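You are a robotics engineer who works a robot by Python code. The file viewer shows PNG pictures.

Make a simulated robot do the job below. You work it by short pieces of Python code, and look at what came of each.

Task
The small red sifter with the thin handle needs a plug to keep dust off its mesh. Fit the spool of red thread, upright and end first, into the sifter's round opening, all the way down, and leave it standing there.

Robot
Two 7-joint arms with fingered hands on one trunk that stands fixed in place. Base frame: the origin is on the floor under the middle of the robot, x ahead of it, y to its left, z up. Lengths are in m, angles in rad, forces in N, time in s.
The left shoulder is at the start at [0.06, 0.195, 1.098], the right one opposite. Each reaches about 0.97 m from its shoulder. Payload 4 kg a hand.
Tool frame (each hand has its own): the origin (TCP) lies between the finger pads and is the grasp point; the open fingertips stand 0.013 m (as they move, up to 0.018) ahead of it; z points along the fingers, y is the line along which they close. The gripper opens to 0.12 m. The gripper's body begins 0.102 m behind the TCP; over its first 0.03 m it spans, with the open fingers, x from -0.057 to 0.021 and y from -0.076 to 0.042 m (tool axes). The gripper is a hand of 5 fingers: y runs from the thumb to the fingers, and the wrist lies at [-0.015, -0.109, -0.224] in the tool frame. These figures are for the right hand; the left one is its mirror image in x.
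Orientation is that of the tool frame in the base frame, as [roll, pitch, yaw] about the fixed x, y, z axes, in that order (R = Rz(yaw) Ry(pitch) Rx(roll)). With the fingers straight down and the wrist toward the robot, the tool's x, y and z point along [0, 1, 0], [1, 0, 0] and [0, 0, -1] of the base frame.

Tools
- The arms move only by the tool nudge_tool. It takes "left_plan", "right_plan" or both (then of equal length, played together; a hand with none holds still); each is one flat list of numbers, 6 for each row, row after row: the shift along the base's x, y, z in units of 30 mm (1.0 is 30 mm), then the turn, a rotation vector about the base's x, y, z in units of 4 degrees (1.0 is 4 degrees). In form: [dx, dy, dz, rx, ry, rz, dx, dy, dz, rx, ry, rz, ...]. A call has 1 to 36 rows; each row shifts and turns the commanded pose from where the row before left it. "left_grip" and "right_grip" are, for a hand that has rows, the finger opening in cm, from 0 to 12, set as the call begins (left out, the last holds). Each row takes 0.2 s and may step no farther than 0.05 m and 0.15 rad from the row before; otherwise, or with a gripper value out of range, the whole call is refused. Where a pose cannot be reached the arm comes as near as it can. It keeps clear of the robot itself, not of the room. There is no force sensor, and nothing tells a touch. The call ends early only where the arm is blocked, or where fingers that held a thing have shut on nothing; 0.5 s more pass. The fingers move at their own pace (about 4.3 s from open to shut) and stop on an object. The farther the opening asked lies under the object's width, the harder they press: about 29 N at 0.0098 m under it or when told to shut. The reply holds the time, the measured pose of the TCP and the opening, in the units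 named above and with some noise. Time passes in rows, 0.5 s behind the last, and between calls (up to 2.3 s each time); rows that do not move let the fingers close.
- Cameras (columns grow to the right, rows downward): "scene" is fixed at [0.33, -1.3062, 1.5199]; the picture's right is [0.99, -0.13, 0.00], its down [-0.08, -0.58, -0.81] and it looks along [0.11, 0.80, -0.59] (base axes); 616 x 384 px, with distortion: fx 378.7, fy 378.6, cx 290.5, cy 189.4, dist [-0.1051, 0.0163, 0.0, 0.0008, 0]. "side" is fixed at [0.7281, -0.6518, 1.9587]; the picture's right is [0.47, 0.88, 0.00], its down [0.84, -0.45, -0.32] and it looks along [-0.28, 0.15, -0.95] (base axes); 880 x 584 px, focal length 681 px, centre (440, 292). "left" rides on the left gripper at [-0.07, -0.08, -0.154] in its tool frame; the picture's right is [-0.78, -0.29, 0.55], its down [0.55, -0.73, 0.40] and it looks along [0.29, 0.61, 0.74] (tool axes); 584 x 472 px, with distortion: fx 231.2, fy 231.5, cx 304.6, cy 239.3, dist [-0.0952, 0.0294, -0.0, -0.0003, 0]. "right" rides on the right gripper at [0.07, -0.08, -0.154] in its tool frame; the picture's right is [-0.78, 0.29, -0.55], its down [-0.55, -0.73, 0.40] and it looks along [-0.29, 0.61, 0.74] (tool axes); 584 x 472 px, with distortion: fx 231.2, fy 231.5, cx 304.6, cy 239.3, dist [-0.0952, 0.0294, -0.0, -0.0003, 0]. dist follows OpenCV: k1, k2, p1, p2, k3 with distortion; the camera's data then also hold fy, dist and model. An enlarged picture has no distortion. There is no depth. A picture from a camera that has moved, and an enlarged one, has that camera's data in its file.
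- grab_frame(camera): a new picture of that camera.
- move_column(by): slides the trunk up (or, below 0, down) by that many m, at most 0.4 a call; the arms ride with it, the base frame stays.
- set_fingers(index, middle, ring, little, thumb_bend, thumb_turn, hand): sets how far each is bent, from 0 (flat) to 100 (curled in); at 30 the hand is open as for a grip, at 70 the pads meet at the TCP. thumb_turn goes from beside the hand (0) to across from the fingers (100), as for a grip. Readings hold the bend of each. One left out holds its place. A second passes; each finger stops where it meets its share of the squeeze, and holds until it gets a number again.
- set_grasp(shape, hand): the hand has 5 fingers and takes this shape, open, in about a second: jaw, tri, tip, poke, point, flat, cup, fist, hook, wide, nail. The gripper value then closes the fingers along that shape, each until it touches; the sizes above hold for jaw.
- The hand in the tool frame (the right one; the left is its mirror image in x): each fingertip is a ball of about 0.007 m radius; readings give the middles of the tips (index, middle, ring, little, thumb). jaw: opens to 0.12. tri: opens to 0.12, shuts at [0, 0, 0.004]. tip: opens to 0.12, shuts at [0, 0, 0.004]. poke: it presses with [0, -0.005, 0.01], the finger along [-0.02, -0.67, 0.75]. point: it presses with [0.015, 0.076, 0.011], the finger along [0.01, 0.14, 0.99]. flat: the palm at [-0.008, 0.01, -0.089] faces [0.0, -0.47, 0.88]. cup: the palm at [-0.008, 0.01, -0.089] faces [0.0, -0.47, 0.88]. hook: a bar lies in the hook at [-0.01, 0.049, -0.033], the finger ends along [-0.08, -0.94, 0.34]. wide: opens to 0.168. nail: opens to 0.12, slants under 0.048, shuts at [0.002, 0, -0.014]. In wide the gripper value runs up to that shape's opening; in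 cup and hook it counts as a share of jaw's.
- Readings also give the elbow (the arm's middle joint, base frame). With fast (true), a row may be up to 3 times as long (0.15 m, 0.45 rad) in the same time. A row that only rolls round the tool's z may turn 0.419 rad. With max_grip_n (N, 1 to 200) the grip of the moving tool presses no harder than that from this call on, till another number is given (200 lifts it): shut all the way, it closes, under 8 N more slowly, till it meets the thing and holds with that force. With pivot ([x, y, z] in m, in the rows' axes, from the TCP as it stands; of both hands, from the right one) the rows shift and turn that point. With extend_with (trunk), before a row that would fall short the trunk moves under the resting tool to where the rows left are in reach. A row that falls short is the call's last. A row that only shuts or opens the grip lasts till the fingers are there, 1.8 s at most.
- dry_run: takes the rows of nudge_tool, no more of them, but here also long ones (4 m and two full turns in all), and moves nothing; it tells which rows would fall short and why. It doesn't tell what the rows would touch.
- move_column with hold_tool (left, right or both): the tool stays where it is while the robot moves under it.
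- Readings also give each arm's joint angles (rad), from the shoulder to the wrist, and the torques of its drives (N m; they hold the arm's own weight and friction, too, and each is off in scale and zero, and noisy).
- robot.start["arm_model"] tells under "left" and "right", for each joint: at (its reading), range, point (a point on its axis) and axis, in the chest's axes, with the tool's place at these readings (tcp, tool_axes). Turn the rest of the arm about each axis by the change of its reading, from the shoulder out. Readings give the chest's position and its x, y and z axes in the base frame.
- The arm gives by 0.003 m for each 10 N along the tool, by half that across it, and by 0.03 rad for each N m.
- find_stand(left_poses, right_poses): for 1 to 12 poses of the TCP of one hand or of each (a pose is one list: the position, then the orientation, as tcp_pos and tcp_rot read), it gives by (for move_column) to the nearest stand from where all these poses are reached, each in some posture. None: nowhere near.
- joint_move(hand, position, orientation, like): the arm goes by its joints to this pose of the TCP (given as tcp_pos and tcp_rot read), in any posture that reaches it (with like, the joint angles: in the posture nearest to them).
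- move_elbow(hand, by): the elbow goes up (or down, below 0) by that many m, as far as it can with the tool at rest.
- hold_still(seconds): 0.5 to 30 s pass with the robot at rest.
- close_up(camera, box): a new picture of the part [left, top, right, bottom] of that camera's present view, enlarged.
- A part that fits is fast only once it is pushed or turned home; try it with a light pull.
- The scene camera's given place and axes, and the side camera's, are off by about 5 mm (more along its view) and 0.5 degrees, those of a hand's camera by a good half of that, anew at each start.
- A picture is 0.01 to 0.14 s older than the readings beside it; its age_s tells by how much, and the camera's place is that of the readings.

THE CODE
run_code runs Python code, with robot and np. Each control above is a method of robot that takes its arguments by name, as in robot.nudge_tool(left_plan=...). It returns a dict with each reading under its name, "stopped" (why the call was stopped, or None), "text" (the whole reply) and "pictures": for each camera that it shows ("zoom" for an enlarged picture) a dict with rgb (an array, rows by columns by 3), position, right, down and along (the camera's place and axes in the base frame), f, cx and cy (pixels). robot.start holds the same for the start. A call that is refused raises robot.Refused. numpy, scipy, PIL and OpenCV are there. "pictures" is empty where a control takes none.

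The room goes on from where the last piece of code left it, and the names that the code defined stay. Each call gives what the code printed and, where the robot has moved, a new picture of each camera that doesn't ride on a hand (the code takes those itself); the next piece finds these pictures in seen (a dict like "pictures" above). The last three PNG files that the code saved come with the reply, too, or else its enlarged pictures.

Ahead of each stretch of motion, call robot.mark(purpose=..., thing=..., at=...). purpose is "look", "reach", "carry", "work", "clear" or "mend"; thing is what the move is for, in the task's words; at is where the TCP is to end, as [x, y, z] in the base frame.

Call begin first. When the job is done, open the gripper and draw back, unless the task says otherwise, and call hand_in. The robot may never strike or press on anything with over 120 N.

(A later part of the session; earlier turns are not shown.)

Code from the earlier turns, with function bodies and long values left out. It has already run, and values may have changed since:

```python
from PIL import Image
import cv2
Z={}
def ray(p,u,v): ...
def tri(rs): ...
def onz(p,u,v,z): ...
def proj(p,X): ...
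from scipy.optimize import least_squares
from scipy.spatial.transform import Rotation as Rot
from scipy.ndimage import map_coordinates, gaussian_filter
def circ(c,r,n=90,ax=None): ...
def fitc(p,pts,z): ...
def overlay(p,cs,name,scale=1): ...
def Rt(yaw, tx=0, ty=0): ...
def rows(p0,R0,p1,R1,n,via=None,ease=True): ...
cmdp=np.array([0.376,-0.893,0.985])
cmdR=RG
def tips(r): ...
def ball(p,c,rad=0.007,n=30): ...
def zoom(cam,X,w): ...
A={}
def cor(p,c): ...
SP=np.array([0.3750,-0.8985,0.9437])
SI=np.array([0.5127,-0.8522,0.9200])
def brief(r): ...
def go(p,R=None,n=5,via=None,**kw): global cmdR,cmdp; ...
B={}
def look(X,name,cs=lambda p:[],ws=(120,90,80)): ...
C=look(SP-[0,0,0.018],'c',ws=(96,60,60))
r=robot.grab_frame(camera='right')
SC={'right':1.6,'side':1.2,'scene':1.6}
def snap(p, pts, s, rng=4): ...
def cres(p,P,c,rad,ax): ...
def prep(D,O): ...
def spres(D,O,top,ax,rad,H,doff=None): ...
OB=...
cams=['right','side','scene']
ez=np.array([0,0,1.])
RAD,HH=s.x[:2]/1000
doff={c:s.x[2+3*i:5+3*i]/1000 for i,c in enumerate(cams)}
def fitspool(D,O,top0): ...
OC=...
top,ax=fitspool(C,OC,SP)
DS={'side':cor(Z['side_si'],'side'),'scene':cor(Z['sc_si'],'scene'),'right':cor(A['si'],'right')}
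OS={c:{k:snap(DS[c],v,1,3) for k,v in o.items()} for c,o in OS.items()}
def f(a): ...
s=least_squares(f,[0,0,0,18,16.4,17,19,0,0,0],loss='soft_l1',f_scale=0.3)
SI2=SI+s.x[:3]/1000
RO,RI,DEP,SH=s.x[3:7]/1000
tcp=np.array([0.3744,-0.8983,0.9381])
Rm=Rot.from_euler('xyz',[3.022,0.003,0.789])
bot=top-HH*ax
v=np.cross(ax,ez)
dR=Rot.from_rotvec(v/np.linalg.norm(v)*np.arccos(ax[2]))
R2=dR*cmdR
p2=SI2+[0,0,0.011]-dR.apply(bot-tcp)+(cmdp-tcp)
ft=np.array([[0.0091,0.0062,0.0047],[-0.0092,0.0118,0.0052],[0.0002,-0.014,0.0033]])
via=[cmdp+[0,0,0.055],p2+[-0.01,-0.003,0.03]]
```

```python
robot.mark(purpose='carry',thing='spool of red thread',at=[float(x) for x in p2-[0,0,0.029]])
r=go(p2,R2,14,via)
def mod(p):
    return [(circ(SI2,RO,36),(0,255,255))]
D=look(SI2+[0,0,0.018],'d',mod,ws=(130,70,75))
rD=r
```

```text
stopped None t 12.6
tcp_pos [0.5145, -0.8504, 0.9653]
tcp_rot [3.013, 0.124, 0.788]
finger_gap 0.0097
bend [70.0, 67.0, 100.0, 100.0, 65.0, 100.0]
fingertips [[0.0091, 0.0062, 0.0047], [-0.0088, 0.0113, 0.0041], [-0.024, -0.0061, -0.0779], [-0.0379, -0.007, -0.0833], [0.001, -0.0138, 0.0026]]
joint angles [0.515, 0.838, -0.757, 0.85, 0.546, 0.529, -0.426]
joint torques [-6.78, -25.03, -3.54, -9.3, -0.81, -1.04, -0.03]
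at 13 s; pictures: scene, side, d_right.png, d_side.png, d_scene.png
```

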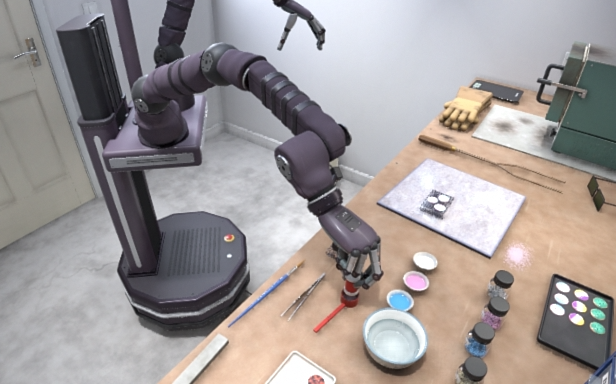

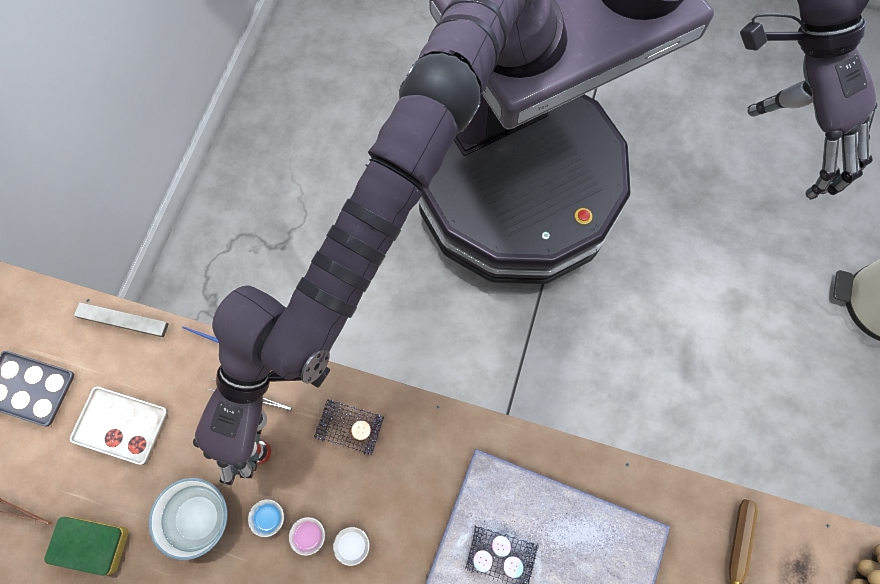

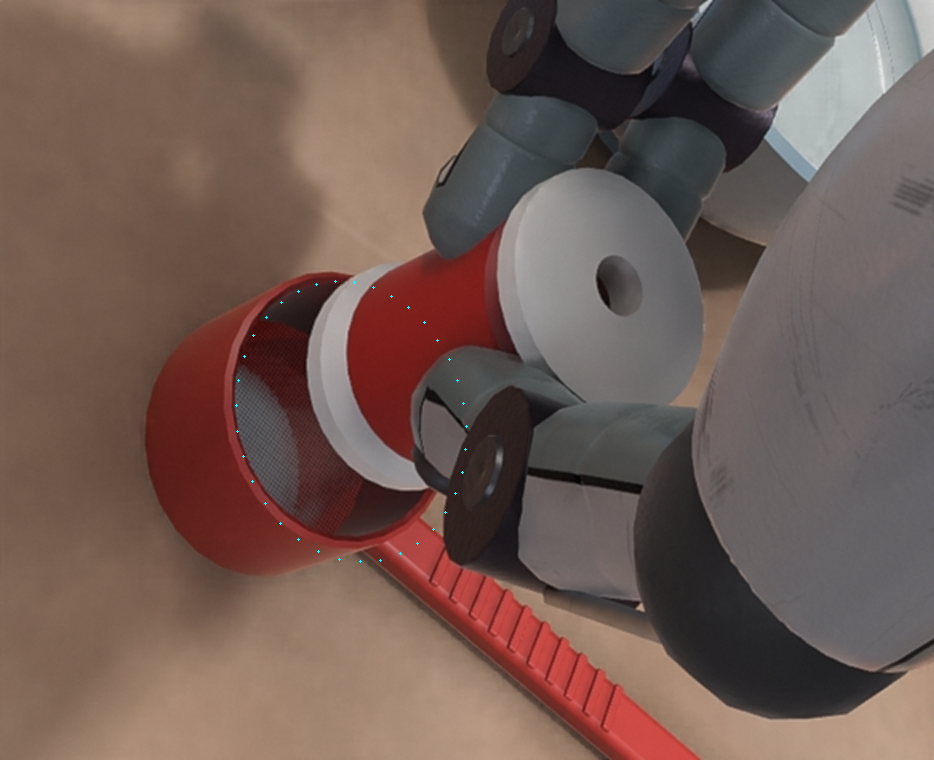

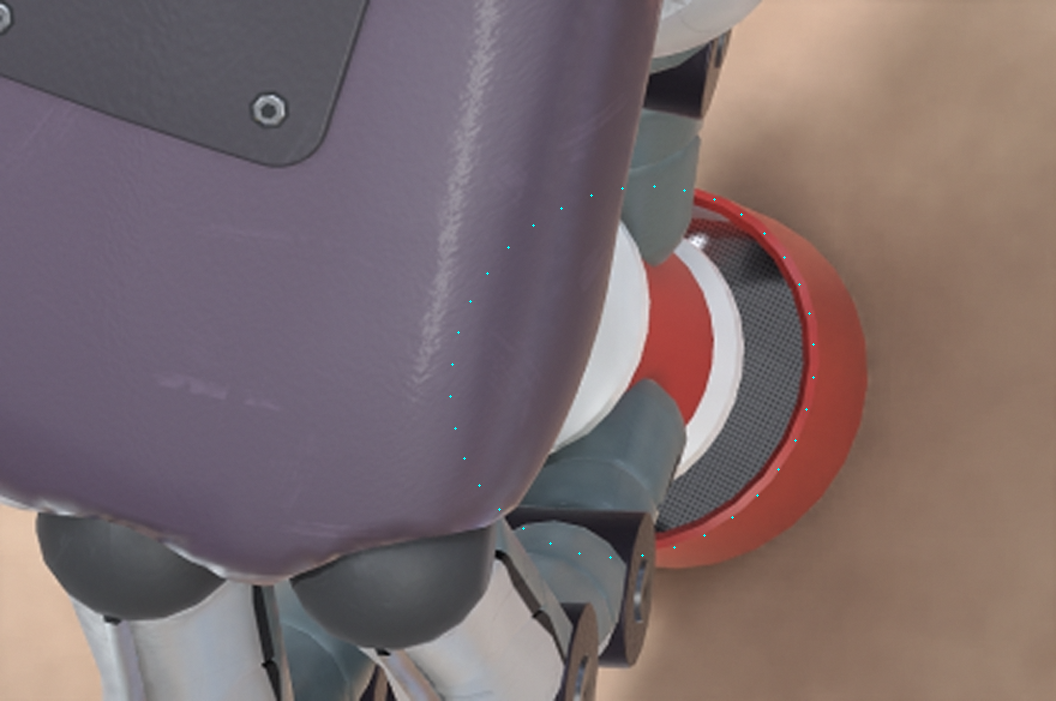

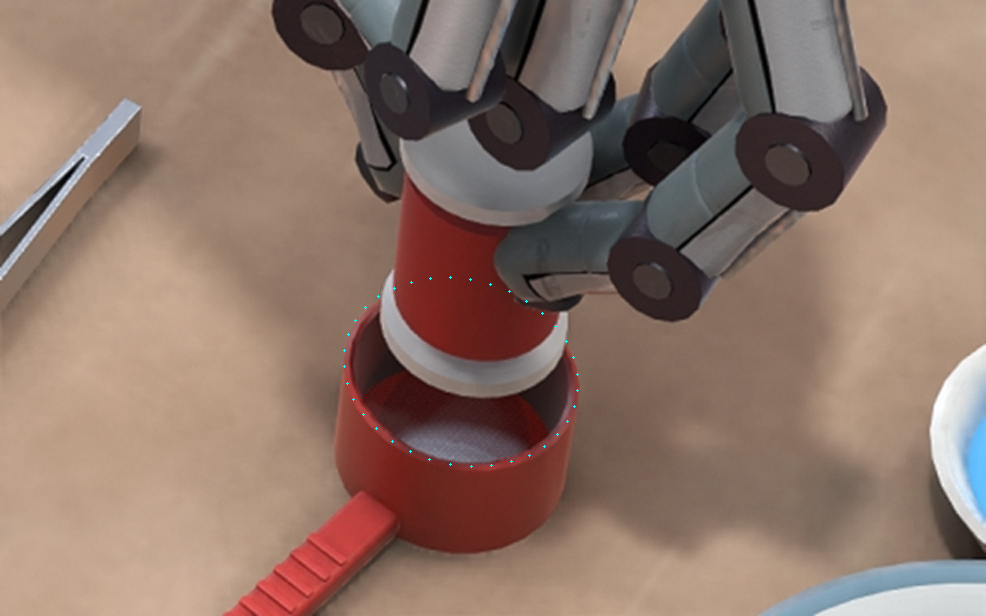

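```python
def calib(D,O):
    O=prep(D,O);out={}
    for c,o in O.items():
        def f(a):
            p=dict(D[c]);p['position']=p['position']+a/1000;res=[]
            for k,P in o.items():
                rad,dz={'out':(RO,0),'in':(RI,0),'mesh':(RI,DEP),'bot':(RO,SH)}[k]
                res+=list(cres(p,P,SI2-ez*dz,rad,ez))
            return np.r_[res,a*0.03]
        s=least_squares(f,np.zeros(3),loss='soft_l1',f_scale=0.3);out[c]=s.x/1000;print(c,s.x.round(2),s.fun.round(2))
    return out
doff0=dict(doff)
doff=calib(D,{'right':{'out':[(330,272),(300,276),(400,533),(425,510)],'in':[(234,390),(245,335),(247,460),(290,520)],'bot':[(146,435),(160,375),(165,510),(220,565)]},
 'side':{'in':[(804,340),(775,255),(790,425),(735,500),(690,525)],'bot':[(867,370),(845,290),(835,475),(760,548)]},
 'scene':{'out':[(345,352),(362,312),(579,385),(572,355)],'in':[(365,403),(410,446),(470,462),(530,448),(562,415)],'bot':[(340,475),(465,553),(520,540),(555,508),(420,545)]}})
OD=prep(D,{'right':{'hole':(619,285),'top':[(590,168),(640,188),(690,255),(704,325),(692,378)],'bot':[(307,365),(316,320),(340,288),(322,425),(365,476)]},
 'side':{'bot':[(744,350),(735,298),(735,400),(705,455)]},
 'scene':{'top':[(402,143),(592,160)],'bot':[(383,322),(415,372),(480,397),(530,386),(558,358)]}})
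top,ax=fitspool(D,OD,SI2+[0,0,0.053])
for c in ('side','scene'): fitspool(D,{k:v for k,v in OD.items() if k!=c},SI2+[0,0,0.053])
bot=top-HH*ax;print('bot-rim',(bot-SI2).round(4),'top',(top-SI2).round(4))
print(tips(rD)[[0,1,4]]-bot)
```

```text
right [-2.1   0.78  3.16] [ 0.03 -0.02 -0.54  0.27 -0.05  0.36  0.03  0.1  -0.1  -0.12 -0.08  0.12
 -0.06  0.02  0.09]
side [ 0.11 -0.63 -0.21] [-0.04  0.01 -0.02  0.05 -0.02  0.04  0.   -0.03  0.01  0.   -0.02 -0.01]
scene [-0.15  0.43  0.62] [-0.71  0.2   0.04  0.02  0.46  0.11  0.16 -0.06  0.6   0.03 -0.12 -0.18
 -0.08 -0.08 -0.    0.01  0.02]
top [ 0.5129 -0.8528  0.9756] bot [ 0.513  -0.8533  0.934 ] ax [-0.002  0.011  1.   ] tilt 0.7 rms 0.13
top [ 0.5128 -0.853   0.9755] bot [ 0.513  -0.8532  0.934 ] ax [-0.004  0.005  1.   ] tilt 0.4 rms 0.12
top [ 0.513  -0.8542  0.9747] bot [ 0.513  -0.8536  0.9331] ax [-0.001 -0.013  1.   ] tilt 0.8 rms 0.08
bot-rim [ 0.0004 -0.0005  0.0124] top [0.0003 0.     0.0539]
[[ 0.01236068  0.00420699  0.02635214]
 [ 0.00347355 -0.01178904  0.02980553]
 [-0.00760288  0.01264512  0.02687556]]
at 13 s; pictures: none, as the robot has not moved
```

```python
r=go(cmdp+[0,0,-0.012],n=5)
def predict(r,r0,top,ax):
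    R0=Rot.from_euler('xyz',r0['right_tcp_rot']);R1=Rot.from_euler('xyz',r['right_tcp_rot']);d=R1*R0.inv()
    return np.array(r['right_tcp_pos'])+d.apply(top-np.array(r0['right_tcp_pos'])),d.apply(ax)
topD,axD=top,ax
tp,ap=predict(r,rD,topD,axD);print(tp-HH*ap-SI2)
E=look(SI2+[0,0,0.012],'e',ws=(130,70,75));rE=r
```

```text
stopped None t 13.9
tcp_pos [0.5144, -0.8491, 0.9513]
tcp_rot [3.012, 0.122, 0.787]
finger_gap 0.0097
bend [70.0, 67.0, 100.0, 100.0, 65.0, 100.0]
fingertips [[0.0091, 0.0062, 0.0047], [-0.0088, 0.0113, 0.0041], [-0.024, -0.0061, -0.0779], [-0.0379, -0.007, -0.0833], [0.001, -0.0138, 0.0026]]
joint angles [0.522, 0.846, -0.745, 0.864, 0.553, 0.506, -0.44]
joint torques [-6.48, -25.72, -2.97, -9.21, -0.74, -1.07, -0.03]
[ 0.00038136  0.00085719 -0.00163301]
at 14 s; pictures: scene, side, e_right.png, e_side.png, e_scene.png
```

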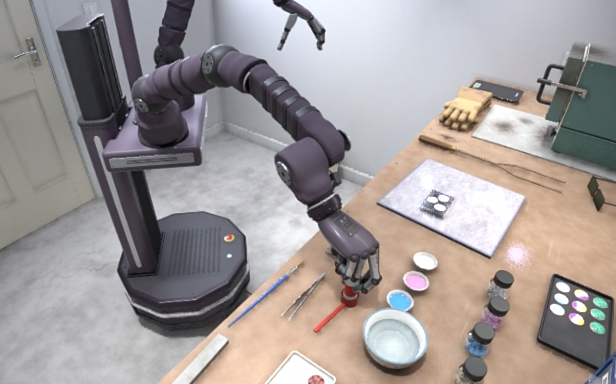

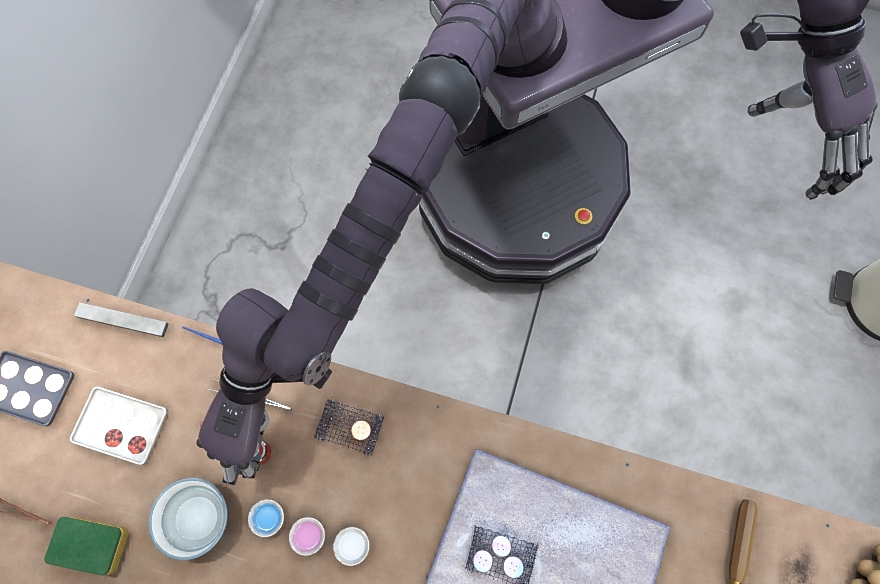

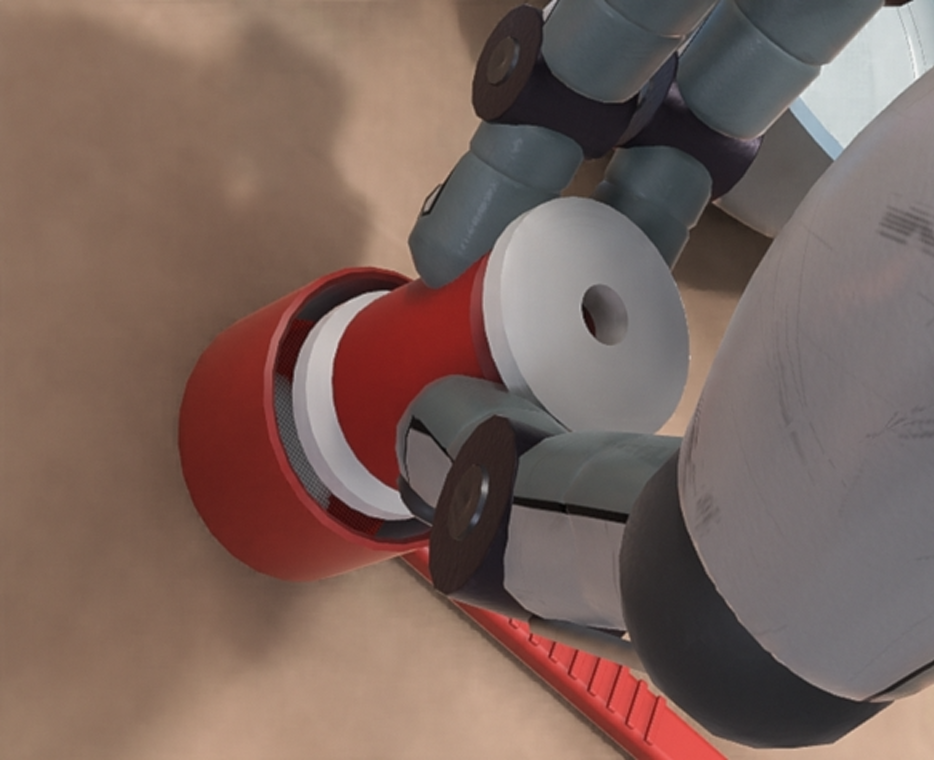

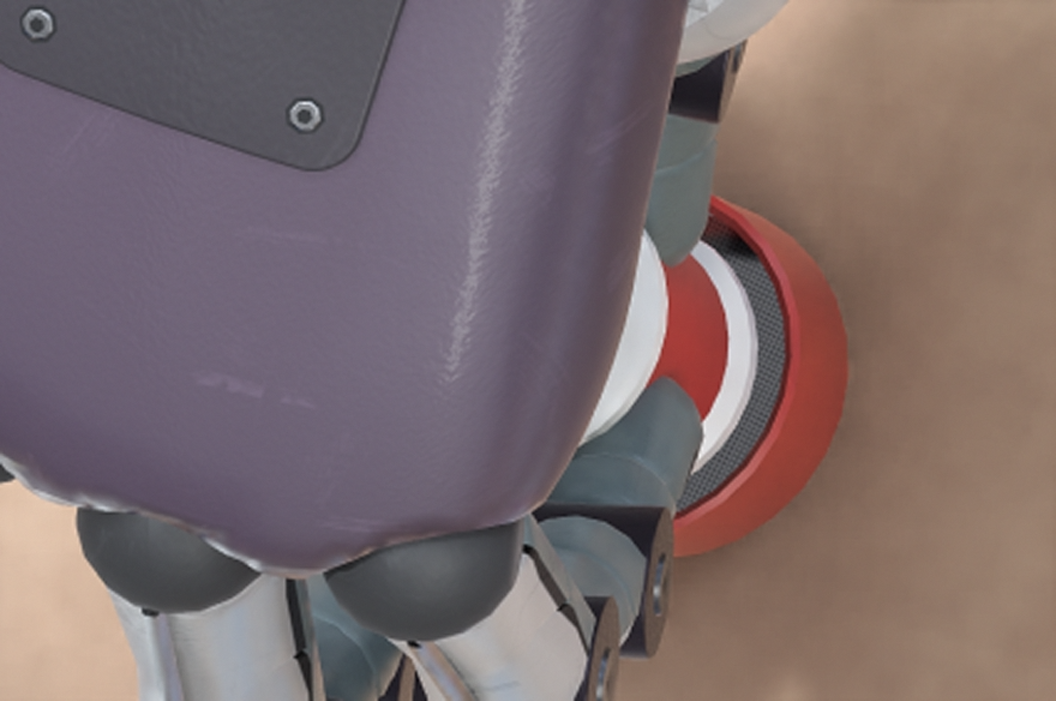

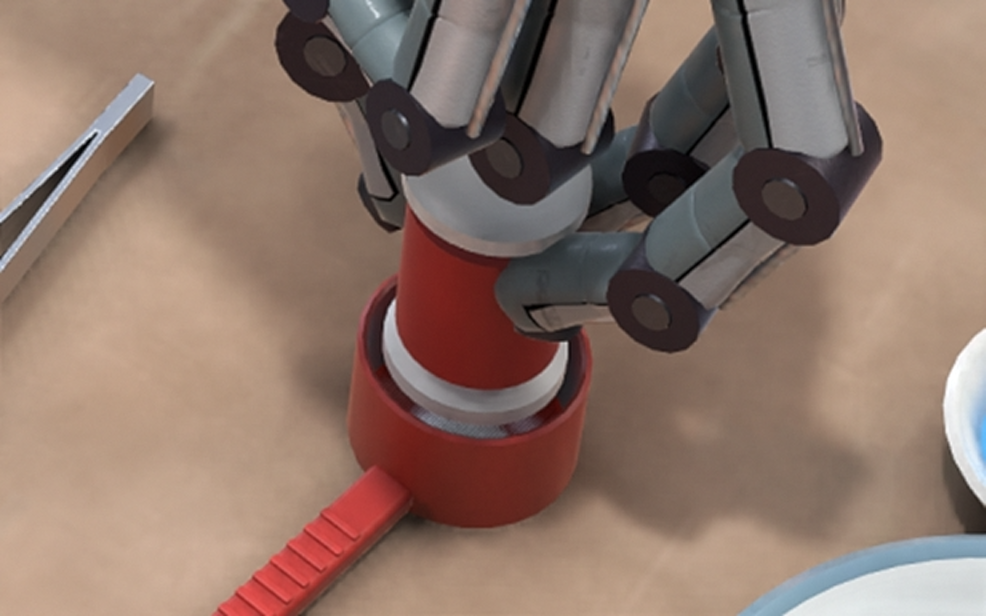

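```python
r=go(cmdp+[0,-0.0004,-0.017],n=7)
tp,ap=predict(r,rD,topD,axD);print(tp-HH*ap-SI2)
F=look(SI2+[0,0,0.005],'f',mod,ws=(130,70,75));rF=r
```

```text
stopped None t 15.3
tcp_pos [0.5155, -0.8515, 0.9366]
tcp_rot [3.011, 0.122, 0.786]
finger_gap 0.0097
bend [70.0, 67.0, 100.0, 100.0, 65.0, 100.0]
fingertips [[0.0091, 0.0062, 0.0047], [-0.0088, 0.0113, 0.0041], [-0.024, -0.0061, -0.0779], [-0.0379, -0.007, -0.0833], [0.001, -0.0138, 0.0026]]
joint angles [0.536, 0.864, -0.73, 0.866, 0.56, 0.482, -0.449]
joint torques [-5.82, -23.59, -2.59, -8.86, -0.65, -0.78, -0.02]
[ 0.00150083 -0.00156348 -0.01633202]
at 15 s; pictures: scene, side, f_right.png, f_side.png, f_scene.png
```

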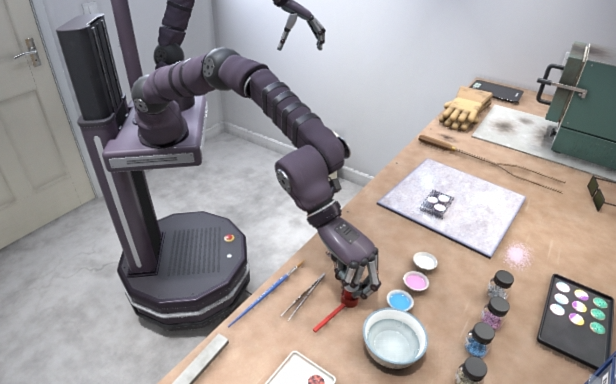

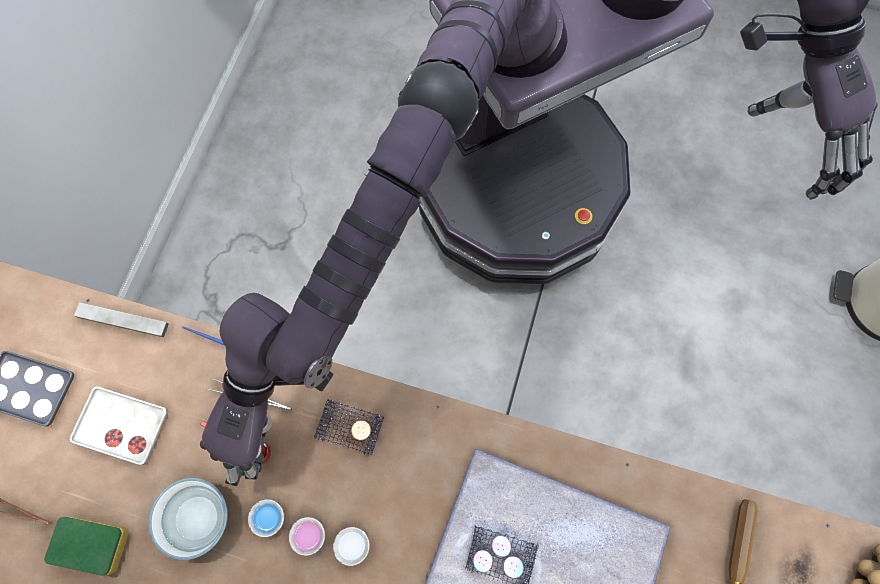

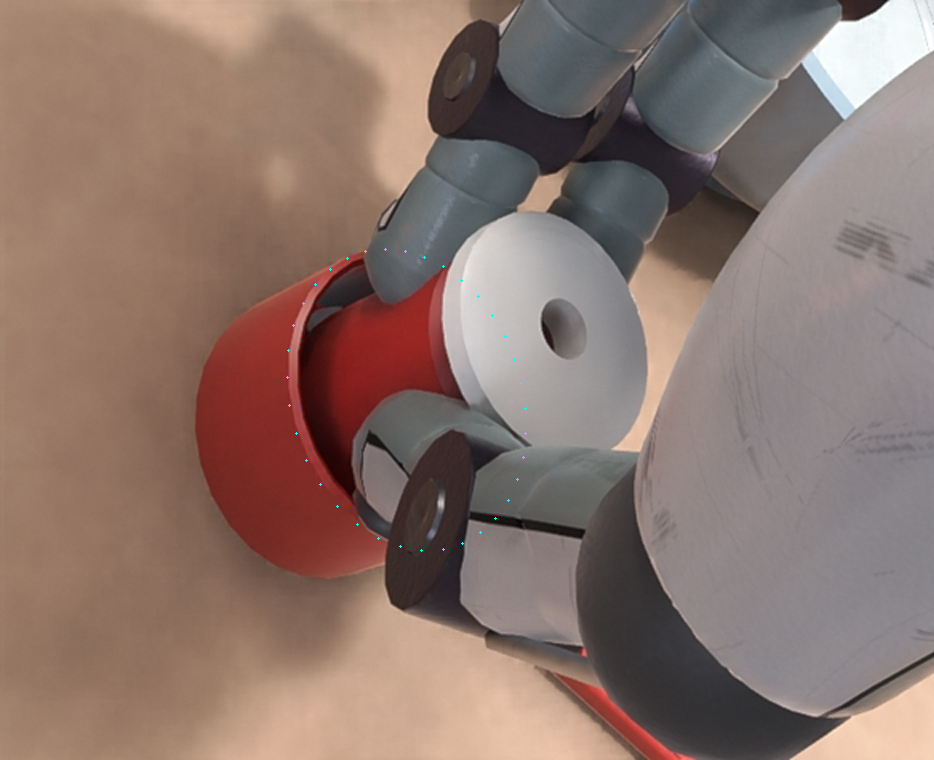

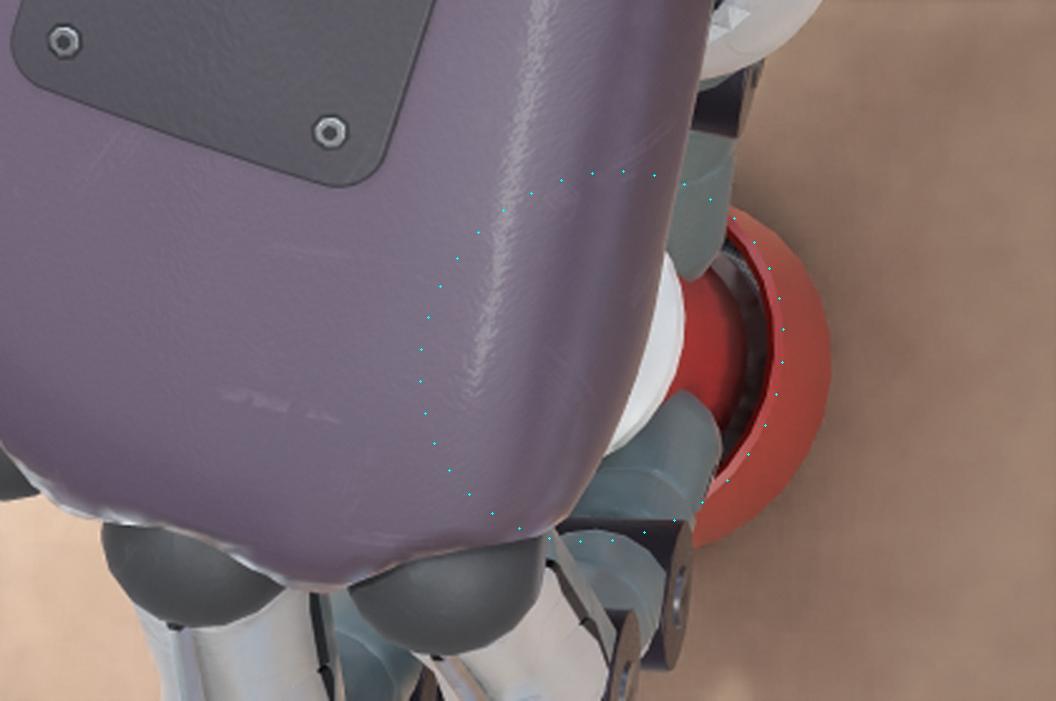

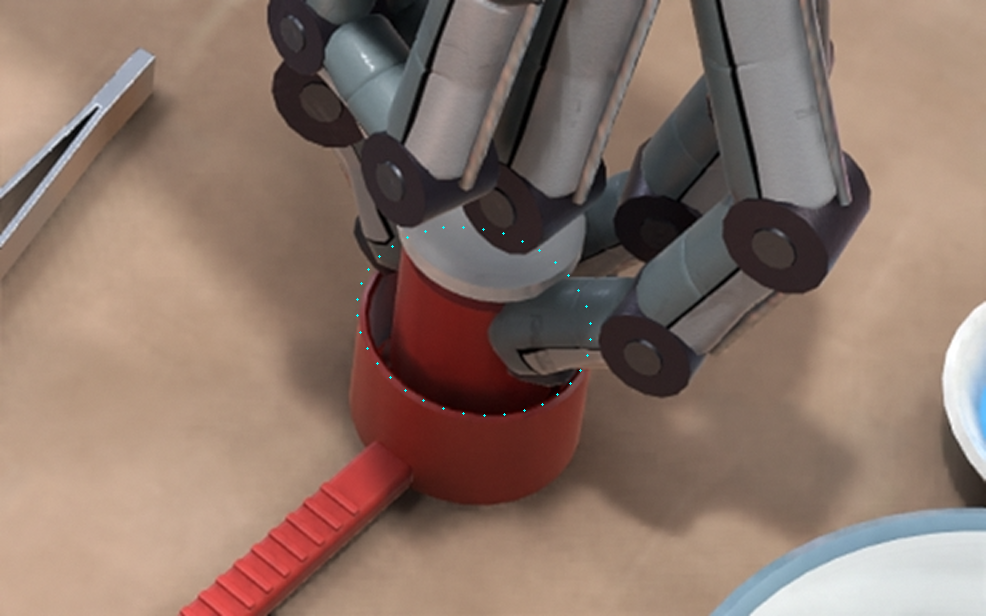

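```python
robot.mark(purpose='clear',thing='spool of red thread',at=[0.46,-0.76,1.07])
r=go(cmdp+[-0.0003,0.0004,0.002],n=1)
r=go(cmdp+[0,0,0.001],n=7,right_grip=4.8)
G=look(SI2+[0,0,0.005],'g',mod,ws=(130,70,75));rG=r
print(tips(r)[[0,1,4]]-SI2)
```

```text
stopped None t 16.1
tcp_pos [0.5142, -0.8496, 0.9369]
tcp_rot [3.014, 0.121, 0.787]
finger_gap 0.0097
bend [69.0, 67.0, 100.0, 100.0, 65.0, 100.0]
fingertips [[0.0092, 0.0071, 0.0053], [-0.0088, 0.0113, 0.0041], [-0.024, -0.0061, -0.0779], [-0.0379, -0.007, -0.0833], [0.001, -0.0138, 0.0026]]
joint angles [0.534, 0.86, -0.73, 0.871, 0.56, 0.482, -0.45]
joint torques [-6.74, -24.93, -3.27, -8.68, -0.72, -0.87, -0.01]
stopped None t 18.4
tcp_pos [0.5145, -0.8495, 0.9373]
tcp_rot [3.011, 0.124, 0.787]
finger_gap 0.0484
bend [54.0, 54.0, 95.0, 96.0, 54.0, 100.0]
fingertips [[0.0083, 0.0315, 0.0045], [-0.0086, 0.0312, 0.0048], [-0.0234, -0.0103, -0.0662], [-0.0376, -0.0102, -0.0736], [0.0003, -0.0329, 0.0037]]
joint angles [0.532, 0.86, -0.73, 0.873, 0.56, 0.48, -0.45]
joint torques [-6.58, -25.22, -3.15, -9.42, -0.8, -0.97, 0.0]
[[ 0.03027827 -0.0133216   0.01430284]
 [ 0.01822655 -0.025046    0.01605915]
 [-0.02128512  0.02554195  0.00775751]]
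at 18 s; pictures: scene, side, g_right.png, g_side.png, g_scene.png
```

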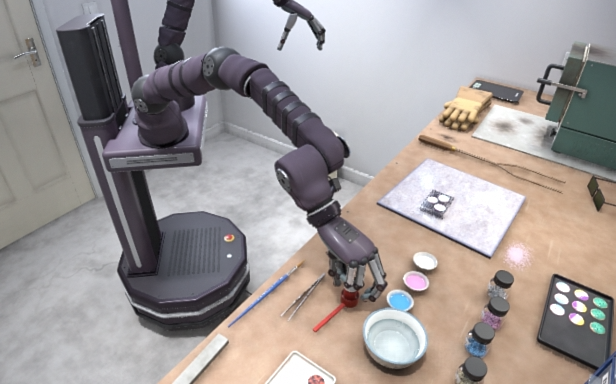

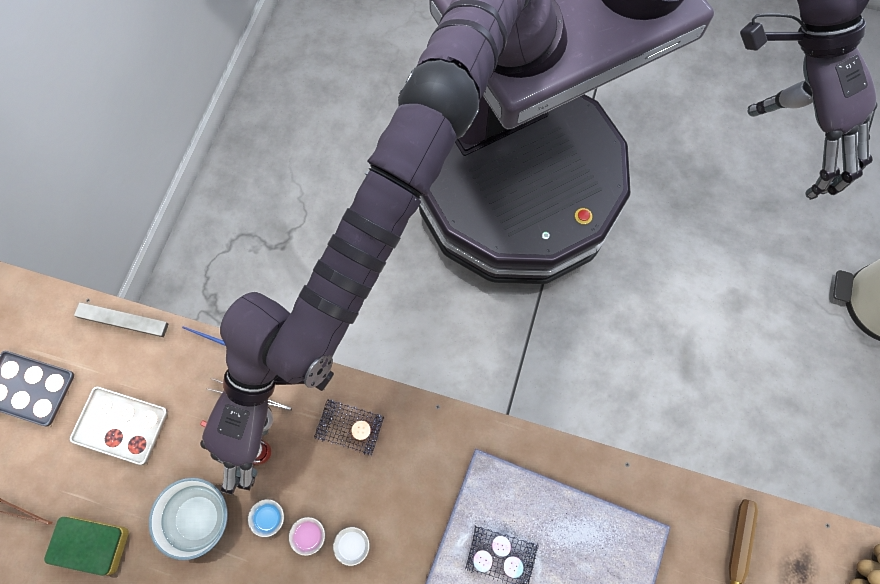

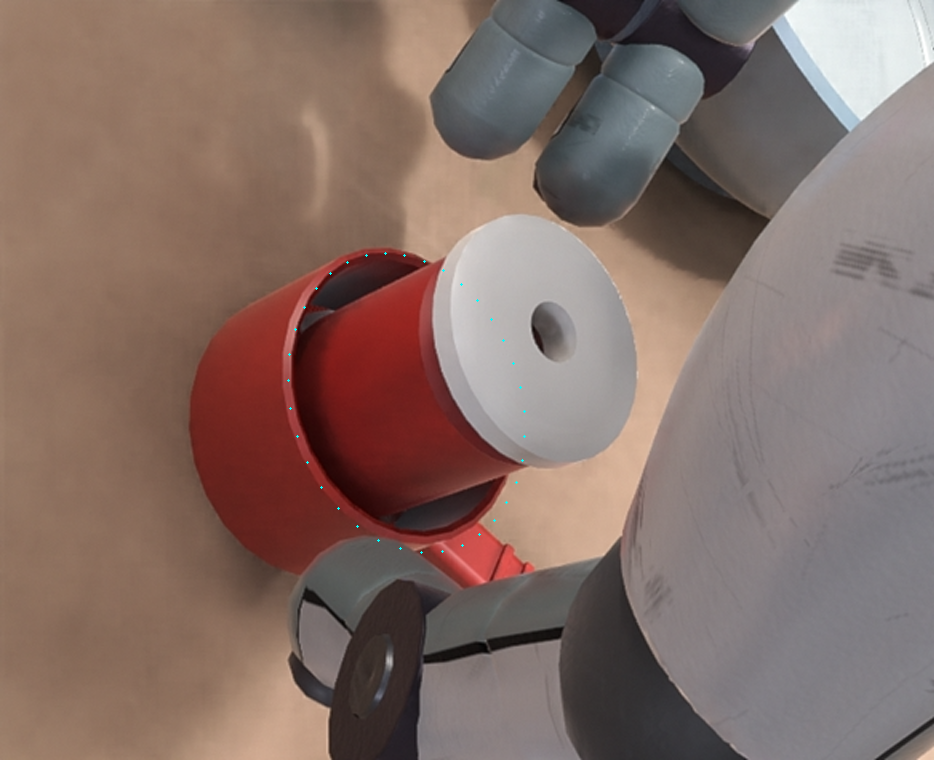

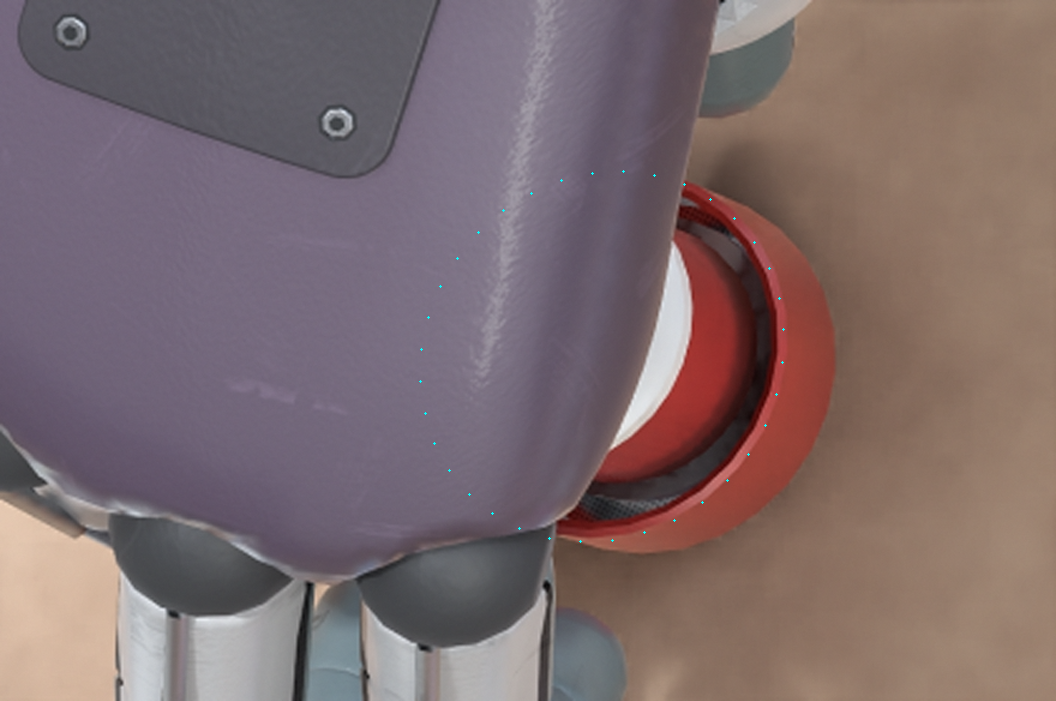

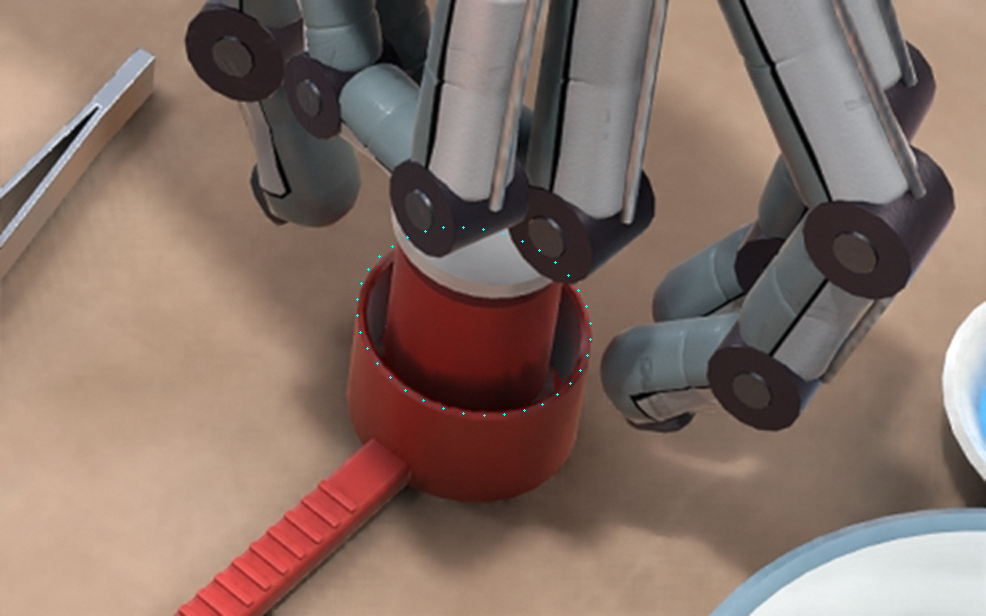

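```python
doff=calib(G,{'right':{'out':[(380,247),(345,255),(415,254),(470,527),(497,497)],'in':[(293,370),(303,318),(305,440),(345,497)],'bot':[(190,420),(205,355),(208,490),(265,558)]},
 'side':{'in':[(776,325),(748,243),(762,410),(705,485),(620,520)],'bot':[(835,355),(812,270),(803,458),(730,531)]},
 'scene':{'out':[(357,305),(372,268),(589,330),(580,303)],'in':[(375,350),(420,393),(480,409),(540,395),(572,363)],'bot':[(350,420),(475,499),(530,486),(565,455),(430,491)]}})
OG=prep(G,{'right':{'hole':(554,331),'top':[(525,215),(575,235),(622,298),(637,370),(620,430),(590,457)]},
 'scene':{'top':[(400,230),(430,265),(470,283),(520,282)]}})
def cc(c):
    p=dict(G[c]);p['position']=p['position']+doff[c];return p
s=least_squares(lambda a:spres(G,OG,SI2+a/1000,ez,RAD,HH,doff),[0,0,23],loss='soft_l1',f_scale=0.3);print(s.x,s.fun.round(2),'depth',HH*1000-s.x[2],'sifter',DEP,SH)
fitspool(G,OG,SI2+[0,0,0.023])
```

```text
right [-1.34  1.54  2.8 ] [ 0.03 -0.07  0.08 -0.37  0.3   0.15  0.25  0.04  0.04 -0.18 -0.19 -0.03
  0.1  -0.04  0.05  0.08]
side [1.21 0.43 6.06] [ 0.32 -0.    0.26  0.4  -0.09 -0.24 -0.15 -0.24 -0.18  0.04  0.01  0.18]
scene [0.12 0.79 0.13] [ 0.01 -0.02  0.05  0.04  0.4   0.1   0.01  0.08  0.05 -0.04 -0.17 -0.03
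  0.03 -0.12  0.    0.02  0.  ]
[-0.57634715  0.21942174 26.40454783] [-0.5   0.19  0.01 -0.08 -0.2  -0.17  0.03  0.27 -0.21 -0.01  0.01  0.05] depth 15.173773852637623 sifter 0.01874126589610989 0.020054948420326173
top [ 0.5119 -0.8525  0.9488] bot [ 0.5121 -0.8495  0.9073] ax [-0.005 -0.072  0.997] tilt 4.1 rms 0.08
at 18 s; pictures: none, as the robot has not moved
```

```python
G2={}
for cam,w,X in (('right',100,SI2+[0,0,0.004]),('side',44,SI2+[0.003,0.003,-0.005]),('scene',50,SI2+[0,0,0.0])):
    ps=[zoom(cam,X,w) for _ in range(1)]
    p=G2[cam]=cor(ps[0],cam)
    im=(255*(p['rgb']/255.)**0.55).astype(np.uint8)
    Image.fromarray(cv2.resize(im,None,fx=SC[cam],fy=SC[cam],interpolation=cv2.INTER_CUBIC)).save('g2_'+cam+'.png')
```

```text
at 18 s; pictures: g2_right.png, g2_side.png, g2_scene.png
```

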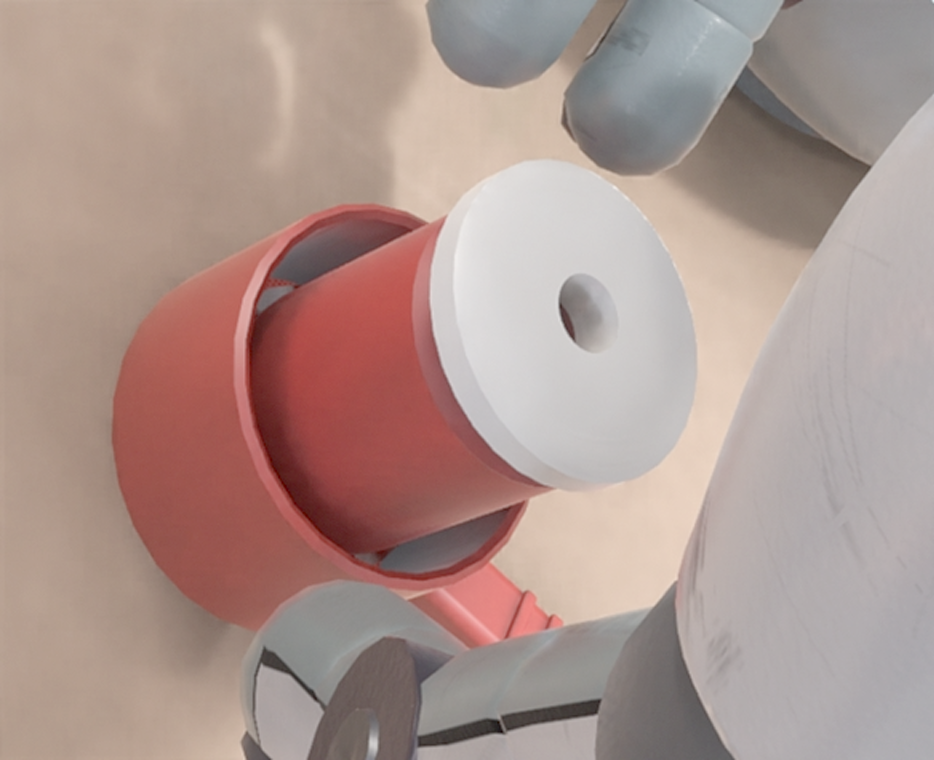

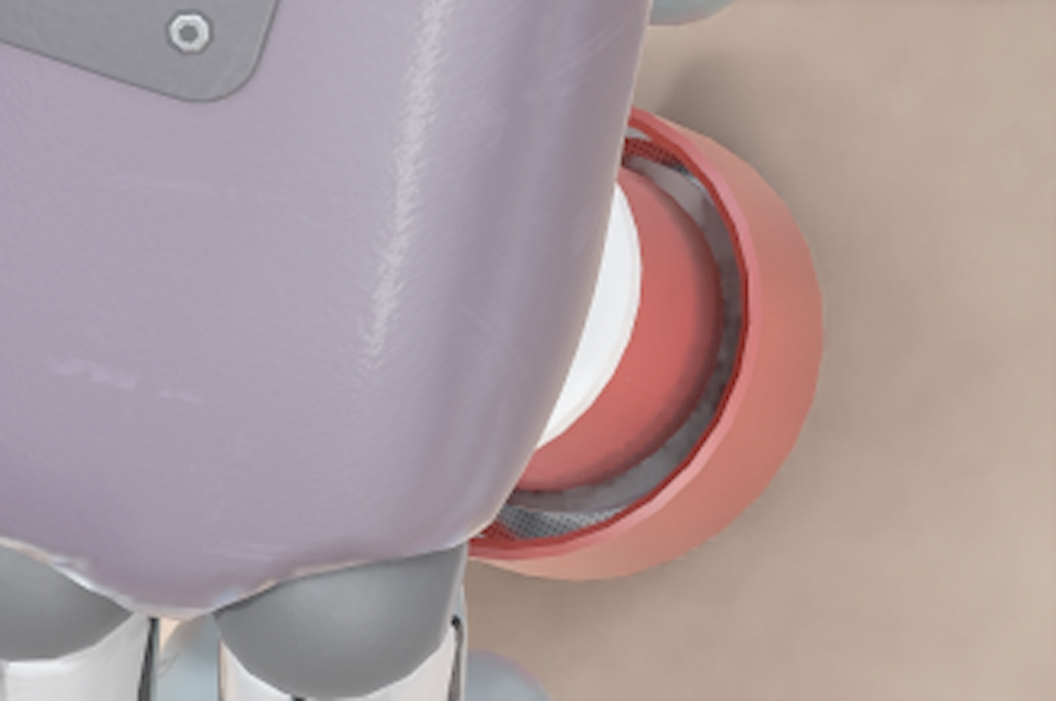

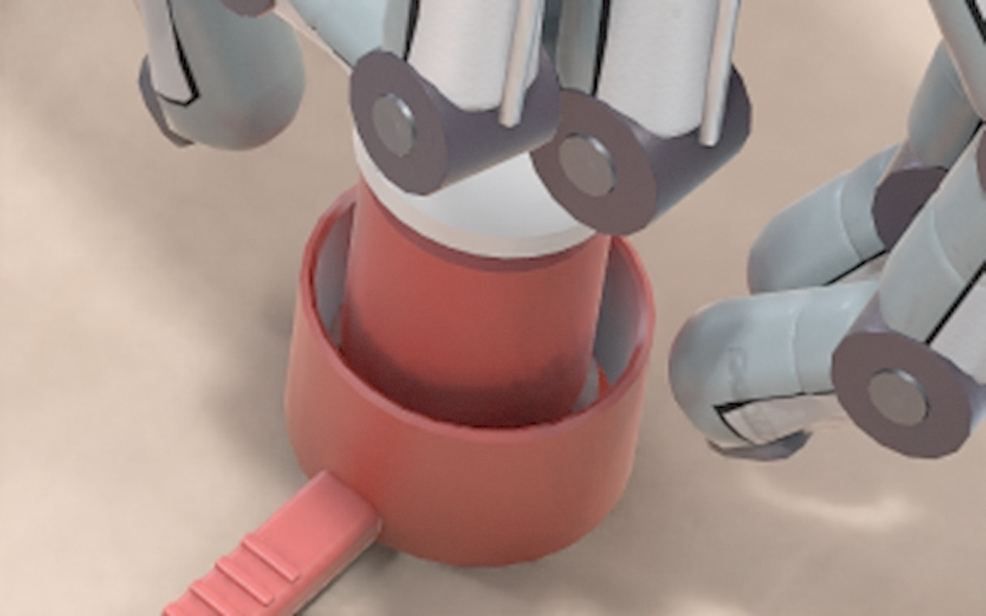

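```python
def calib2(D,O,w=0.15):
    O=prep(D,O);out={}
    for c,o in O.items():
        def f(a):
            p=dict(D[c]);p['position']=p['position']+a/1000;res=[]
            for k,P in o.items():
                rad,dz={'out':(RO,0),'in':(RI,0),'mesh':(RI,DEP),'bot':(RO,SH)}[k]
                res+=list(cres(p,P,SI2-ez*dz,rad,ez))
            d=SI2-D[c]['position'];d/=np.linalg.norm(d)
            return np.r_[res,(a-doff0[c]*1000)@d*1.0]
        s=least_squares(f,np.zeros(3),loss='soft_l1',f_scale=0.3);out[c]=s.x/1000;print(c,s.x.round(2),s.fun.round(2))
    return out
doff=calib2(G2,{'right':{'out':[(360,204),(315,215),(405,210),(470,570),(510,533)],'in':[(247,360),(258,295),(262,452),(320,533)],'bot':[(113,425),(133,340),(135,515),(210,608)]},
 'side':{'in':[(748,300),(720,195),(730,395),(660,490),(560,540)],'bot':[(823,330),(795,220),(775,465),(690,552)]},
 'scene':{'out':[(300,272),(322,215),(656,310),(640,262)],'in':[(330,340),(400,402),(490,426),(575,410),(630,357)],'bot':[(290,440),(485,567),(565,547),(620,497),(415,555)]}})
O2=prep(G2,{'right':{'hole':(588,312),'top':[(545,160),(615,184),(677,268),(697,365),(675,440),(635,477)]},
 'scene':{'top':[(362,152),(450,226),(500,236),(560,231)]}})
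# thread silhouettes and rings
def snapline(p,a,b,s,n=6):
    a=(np.array(a)+.5)/s-.5;b=(np.array(b)+.5)/s-.5;d=(b-a)/np.linalg.norm(b-a);nn=np.array([-d[1],d[0]])
    im=gaussian_filter(np.sqrt(p['rgb'].astype(float)),(0.8,0.8,0));red=(im[...,0]-im[...,1])/(im.sum(2)+1);t=np.arange(-4,4.01,.25);out=[]
    for q in np.linspace(a,b,n):
        v=map_coordinates(red,[q[1]+t*nn[1],q[0]+t*nn[0]],order=3);out.append(q+nn*t[np.abs(np.gradient(v)).argmax()])
    return out
L={'right':snapline(G2['right'],(305,283),(405,234),1.6)+snapline(G2['right'],(400,544),(490,511),1.6),
   'scene':snapline(G2['scene'],(353,225),(343,315),1.6)+snapline(G2['scene'],(606,262),(595,345),1.6)}
ring=snap(G2['side'],[(660,186),(705,250),(723,325),(700,410),(640,470),(560,492)],1.2)
fl=snap(G2['side'],[(628,203),(641,270),(622,355),(580,415)],1.2)
def f(a,pr=False):
    top=SI2+a[:3]/1000;ax=np.array([a[3]/40,a[4]/40,1]);ax/=np.linalg.norm(ax)
    out=list(spres(G2,O2,top,ax,RAD,HH,doff))
    for c,P in L.items():
        p=dict(G2[c]);p['position']=p['position']+doff[c]
        for u,v in P:
            o,d=ray(p,u,v);n=np.cross(d,ax);out.append(abs((top-o)@n)/np.linalg.norm(n)*1000-a[5])
    p=dict(G2['side']);p['position']=p['position']+doff['side']
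    out+=list(cres(p,ring,top-ax*(HH-0.003),a[5]/1000,ax))+list(cres(p,fl,top-ax*0.003,RAD,ax))
    return np.array(out)
s=least_squares(f,[0,0,25,0,0,12.6],loss='soft_l1',f_scale=0.3);print(s.x.round(2),s.fun.round(2),'tilt',np.degrees(np.hypot(*s.x[3:5])/40))
```

```text
right [-1.24  1.27  2.38] [-0.06 -0.06  0.08 -0.53  0.25  0.18  0.32 -0.    0.07 -0.17 -0.21 -0.08
  0.06 -0.02]
side [-0.1  -0.85 -0.57] [ 0.19  0.35  0.22  0.39  0.03 -0.37 -0.32 -0.33 -0.18 -0.  ]
scene [-0.04  0.49  0.62] [ 0.05  0.05  0.11  0.09  0.1   0.19  0.02  0.08  0.02  0.   -0.08 -0.06
  0.03 -0.09  0.01]
[-0.41  0.15 26.11  0.42  0.88 12.88] [-0.54  0.11 -0.02 -0.15 -0.34 -0.23  0.04  0.38 -0.03  0.08  0.05 -0.
  0.41  0.43  0.38  0.36  0.09  0.08 -0.14 -0.1   0.04  0.11 -0.1  -0.03
 -0.   -0.04  0.32  0.05 -0.11 -0.07 -0.06  0.11  0.08  0.05 -0.02 -0.05
  0.21 -0.16 -0.45 -0.63 -0.73 -0.92  0.09  0.03 -0.05 -0.06] tilt 1.3963696887434334
at 18 s; pictures: none, as the robot has not moved
```

```python
end=np.array([0.44,-0.73,1.08])
robot.mark(purpose='clear',thing='spool of red thread',at=[float(x) for x in end])
r=go(end,n=12,via=[cmdp+[0,0,0.07],cmdp+[0,0,0.12]],right_grip=12)
H={}
for cam,w in (('right',70),('side',60),('scene',64)):
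    p=H[cam]=cor(zoom(cam,SI2+[0,0,0.004],w),cam)
    overlay(p,[],'h_'+cam+'.png',SC[cam])
```

```text
stopped None t 21.3
tcp_pos [0.4388, -0.7307, 1.0793]
tcp_rot [3.01, 0.124, 0.786]
finger_gap 0.1118
bend [30.0, 30.0, 95.0, 96.0, 34.0, 100.0]
fingertips [[0.0077, 0.067, 0.0048], [-0.0083, 0.0673, 0.0042], [-0.0234, -0.0103, -0.0662], [-0.0376, -0.0102, -0.0736], [-0.0001, -0.0673, 0.0014]]
joint angles [-0.202, 0.401, -1.243, 1.52, 0.365, 0.414, -0.398]
joint torques [-4.66, -8.81, -2.17, -10.07, -0.89, -0.94, 0.06]
at 25 s; pictures: scene, side, h_right.png, h_side.png, h_scene.png
```

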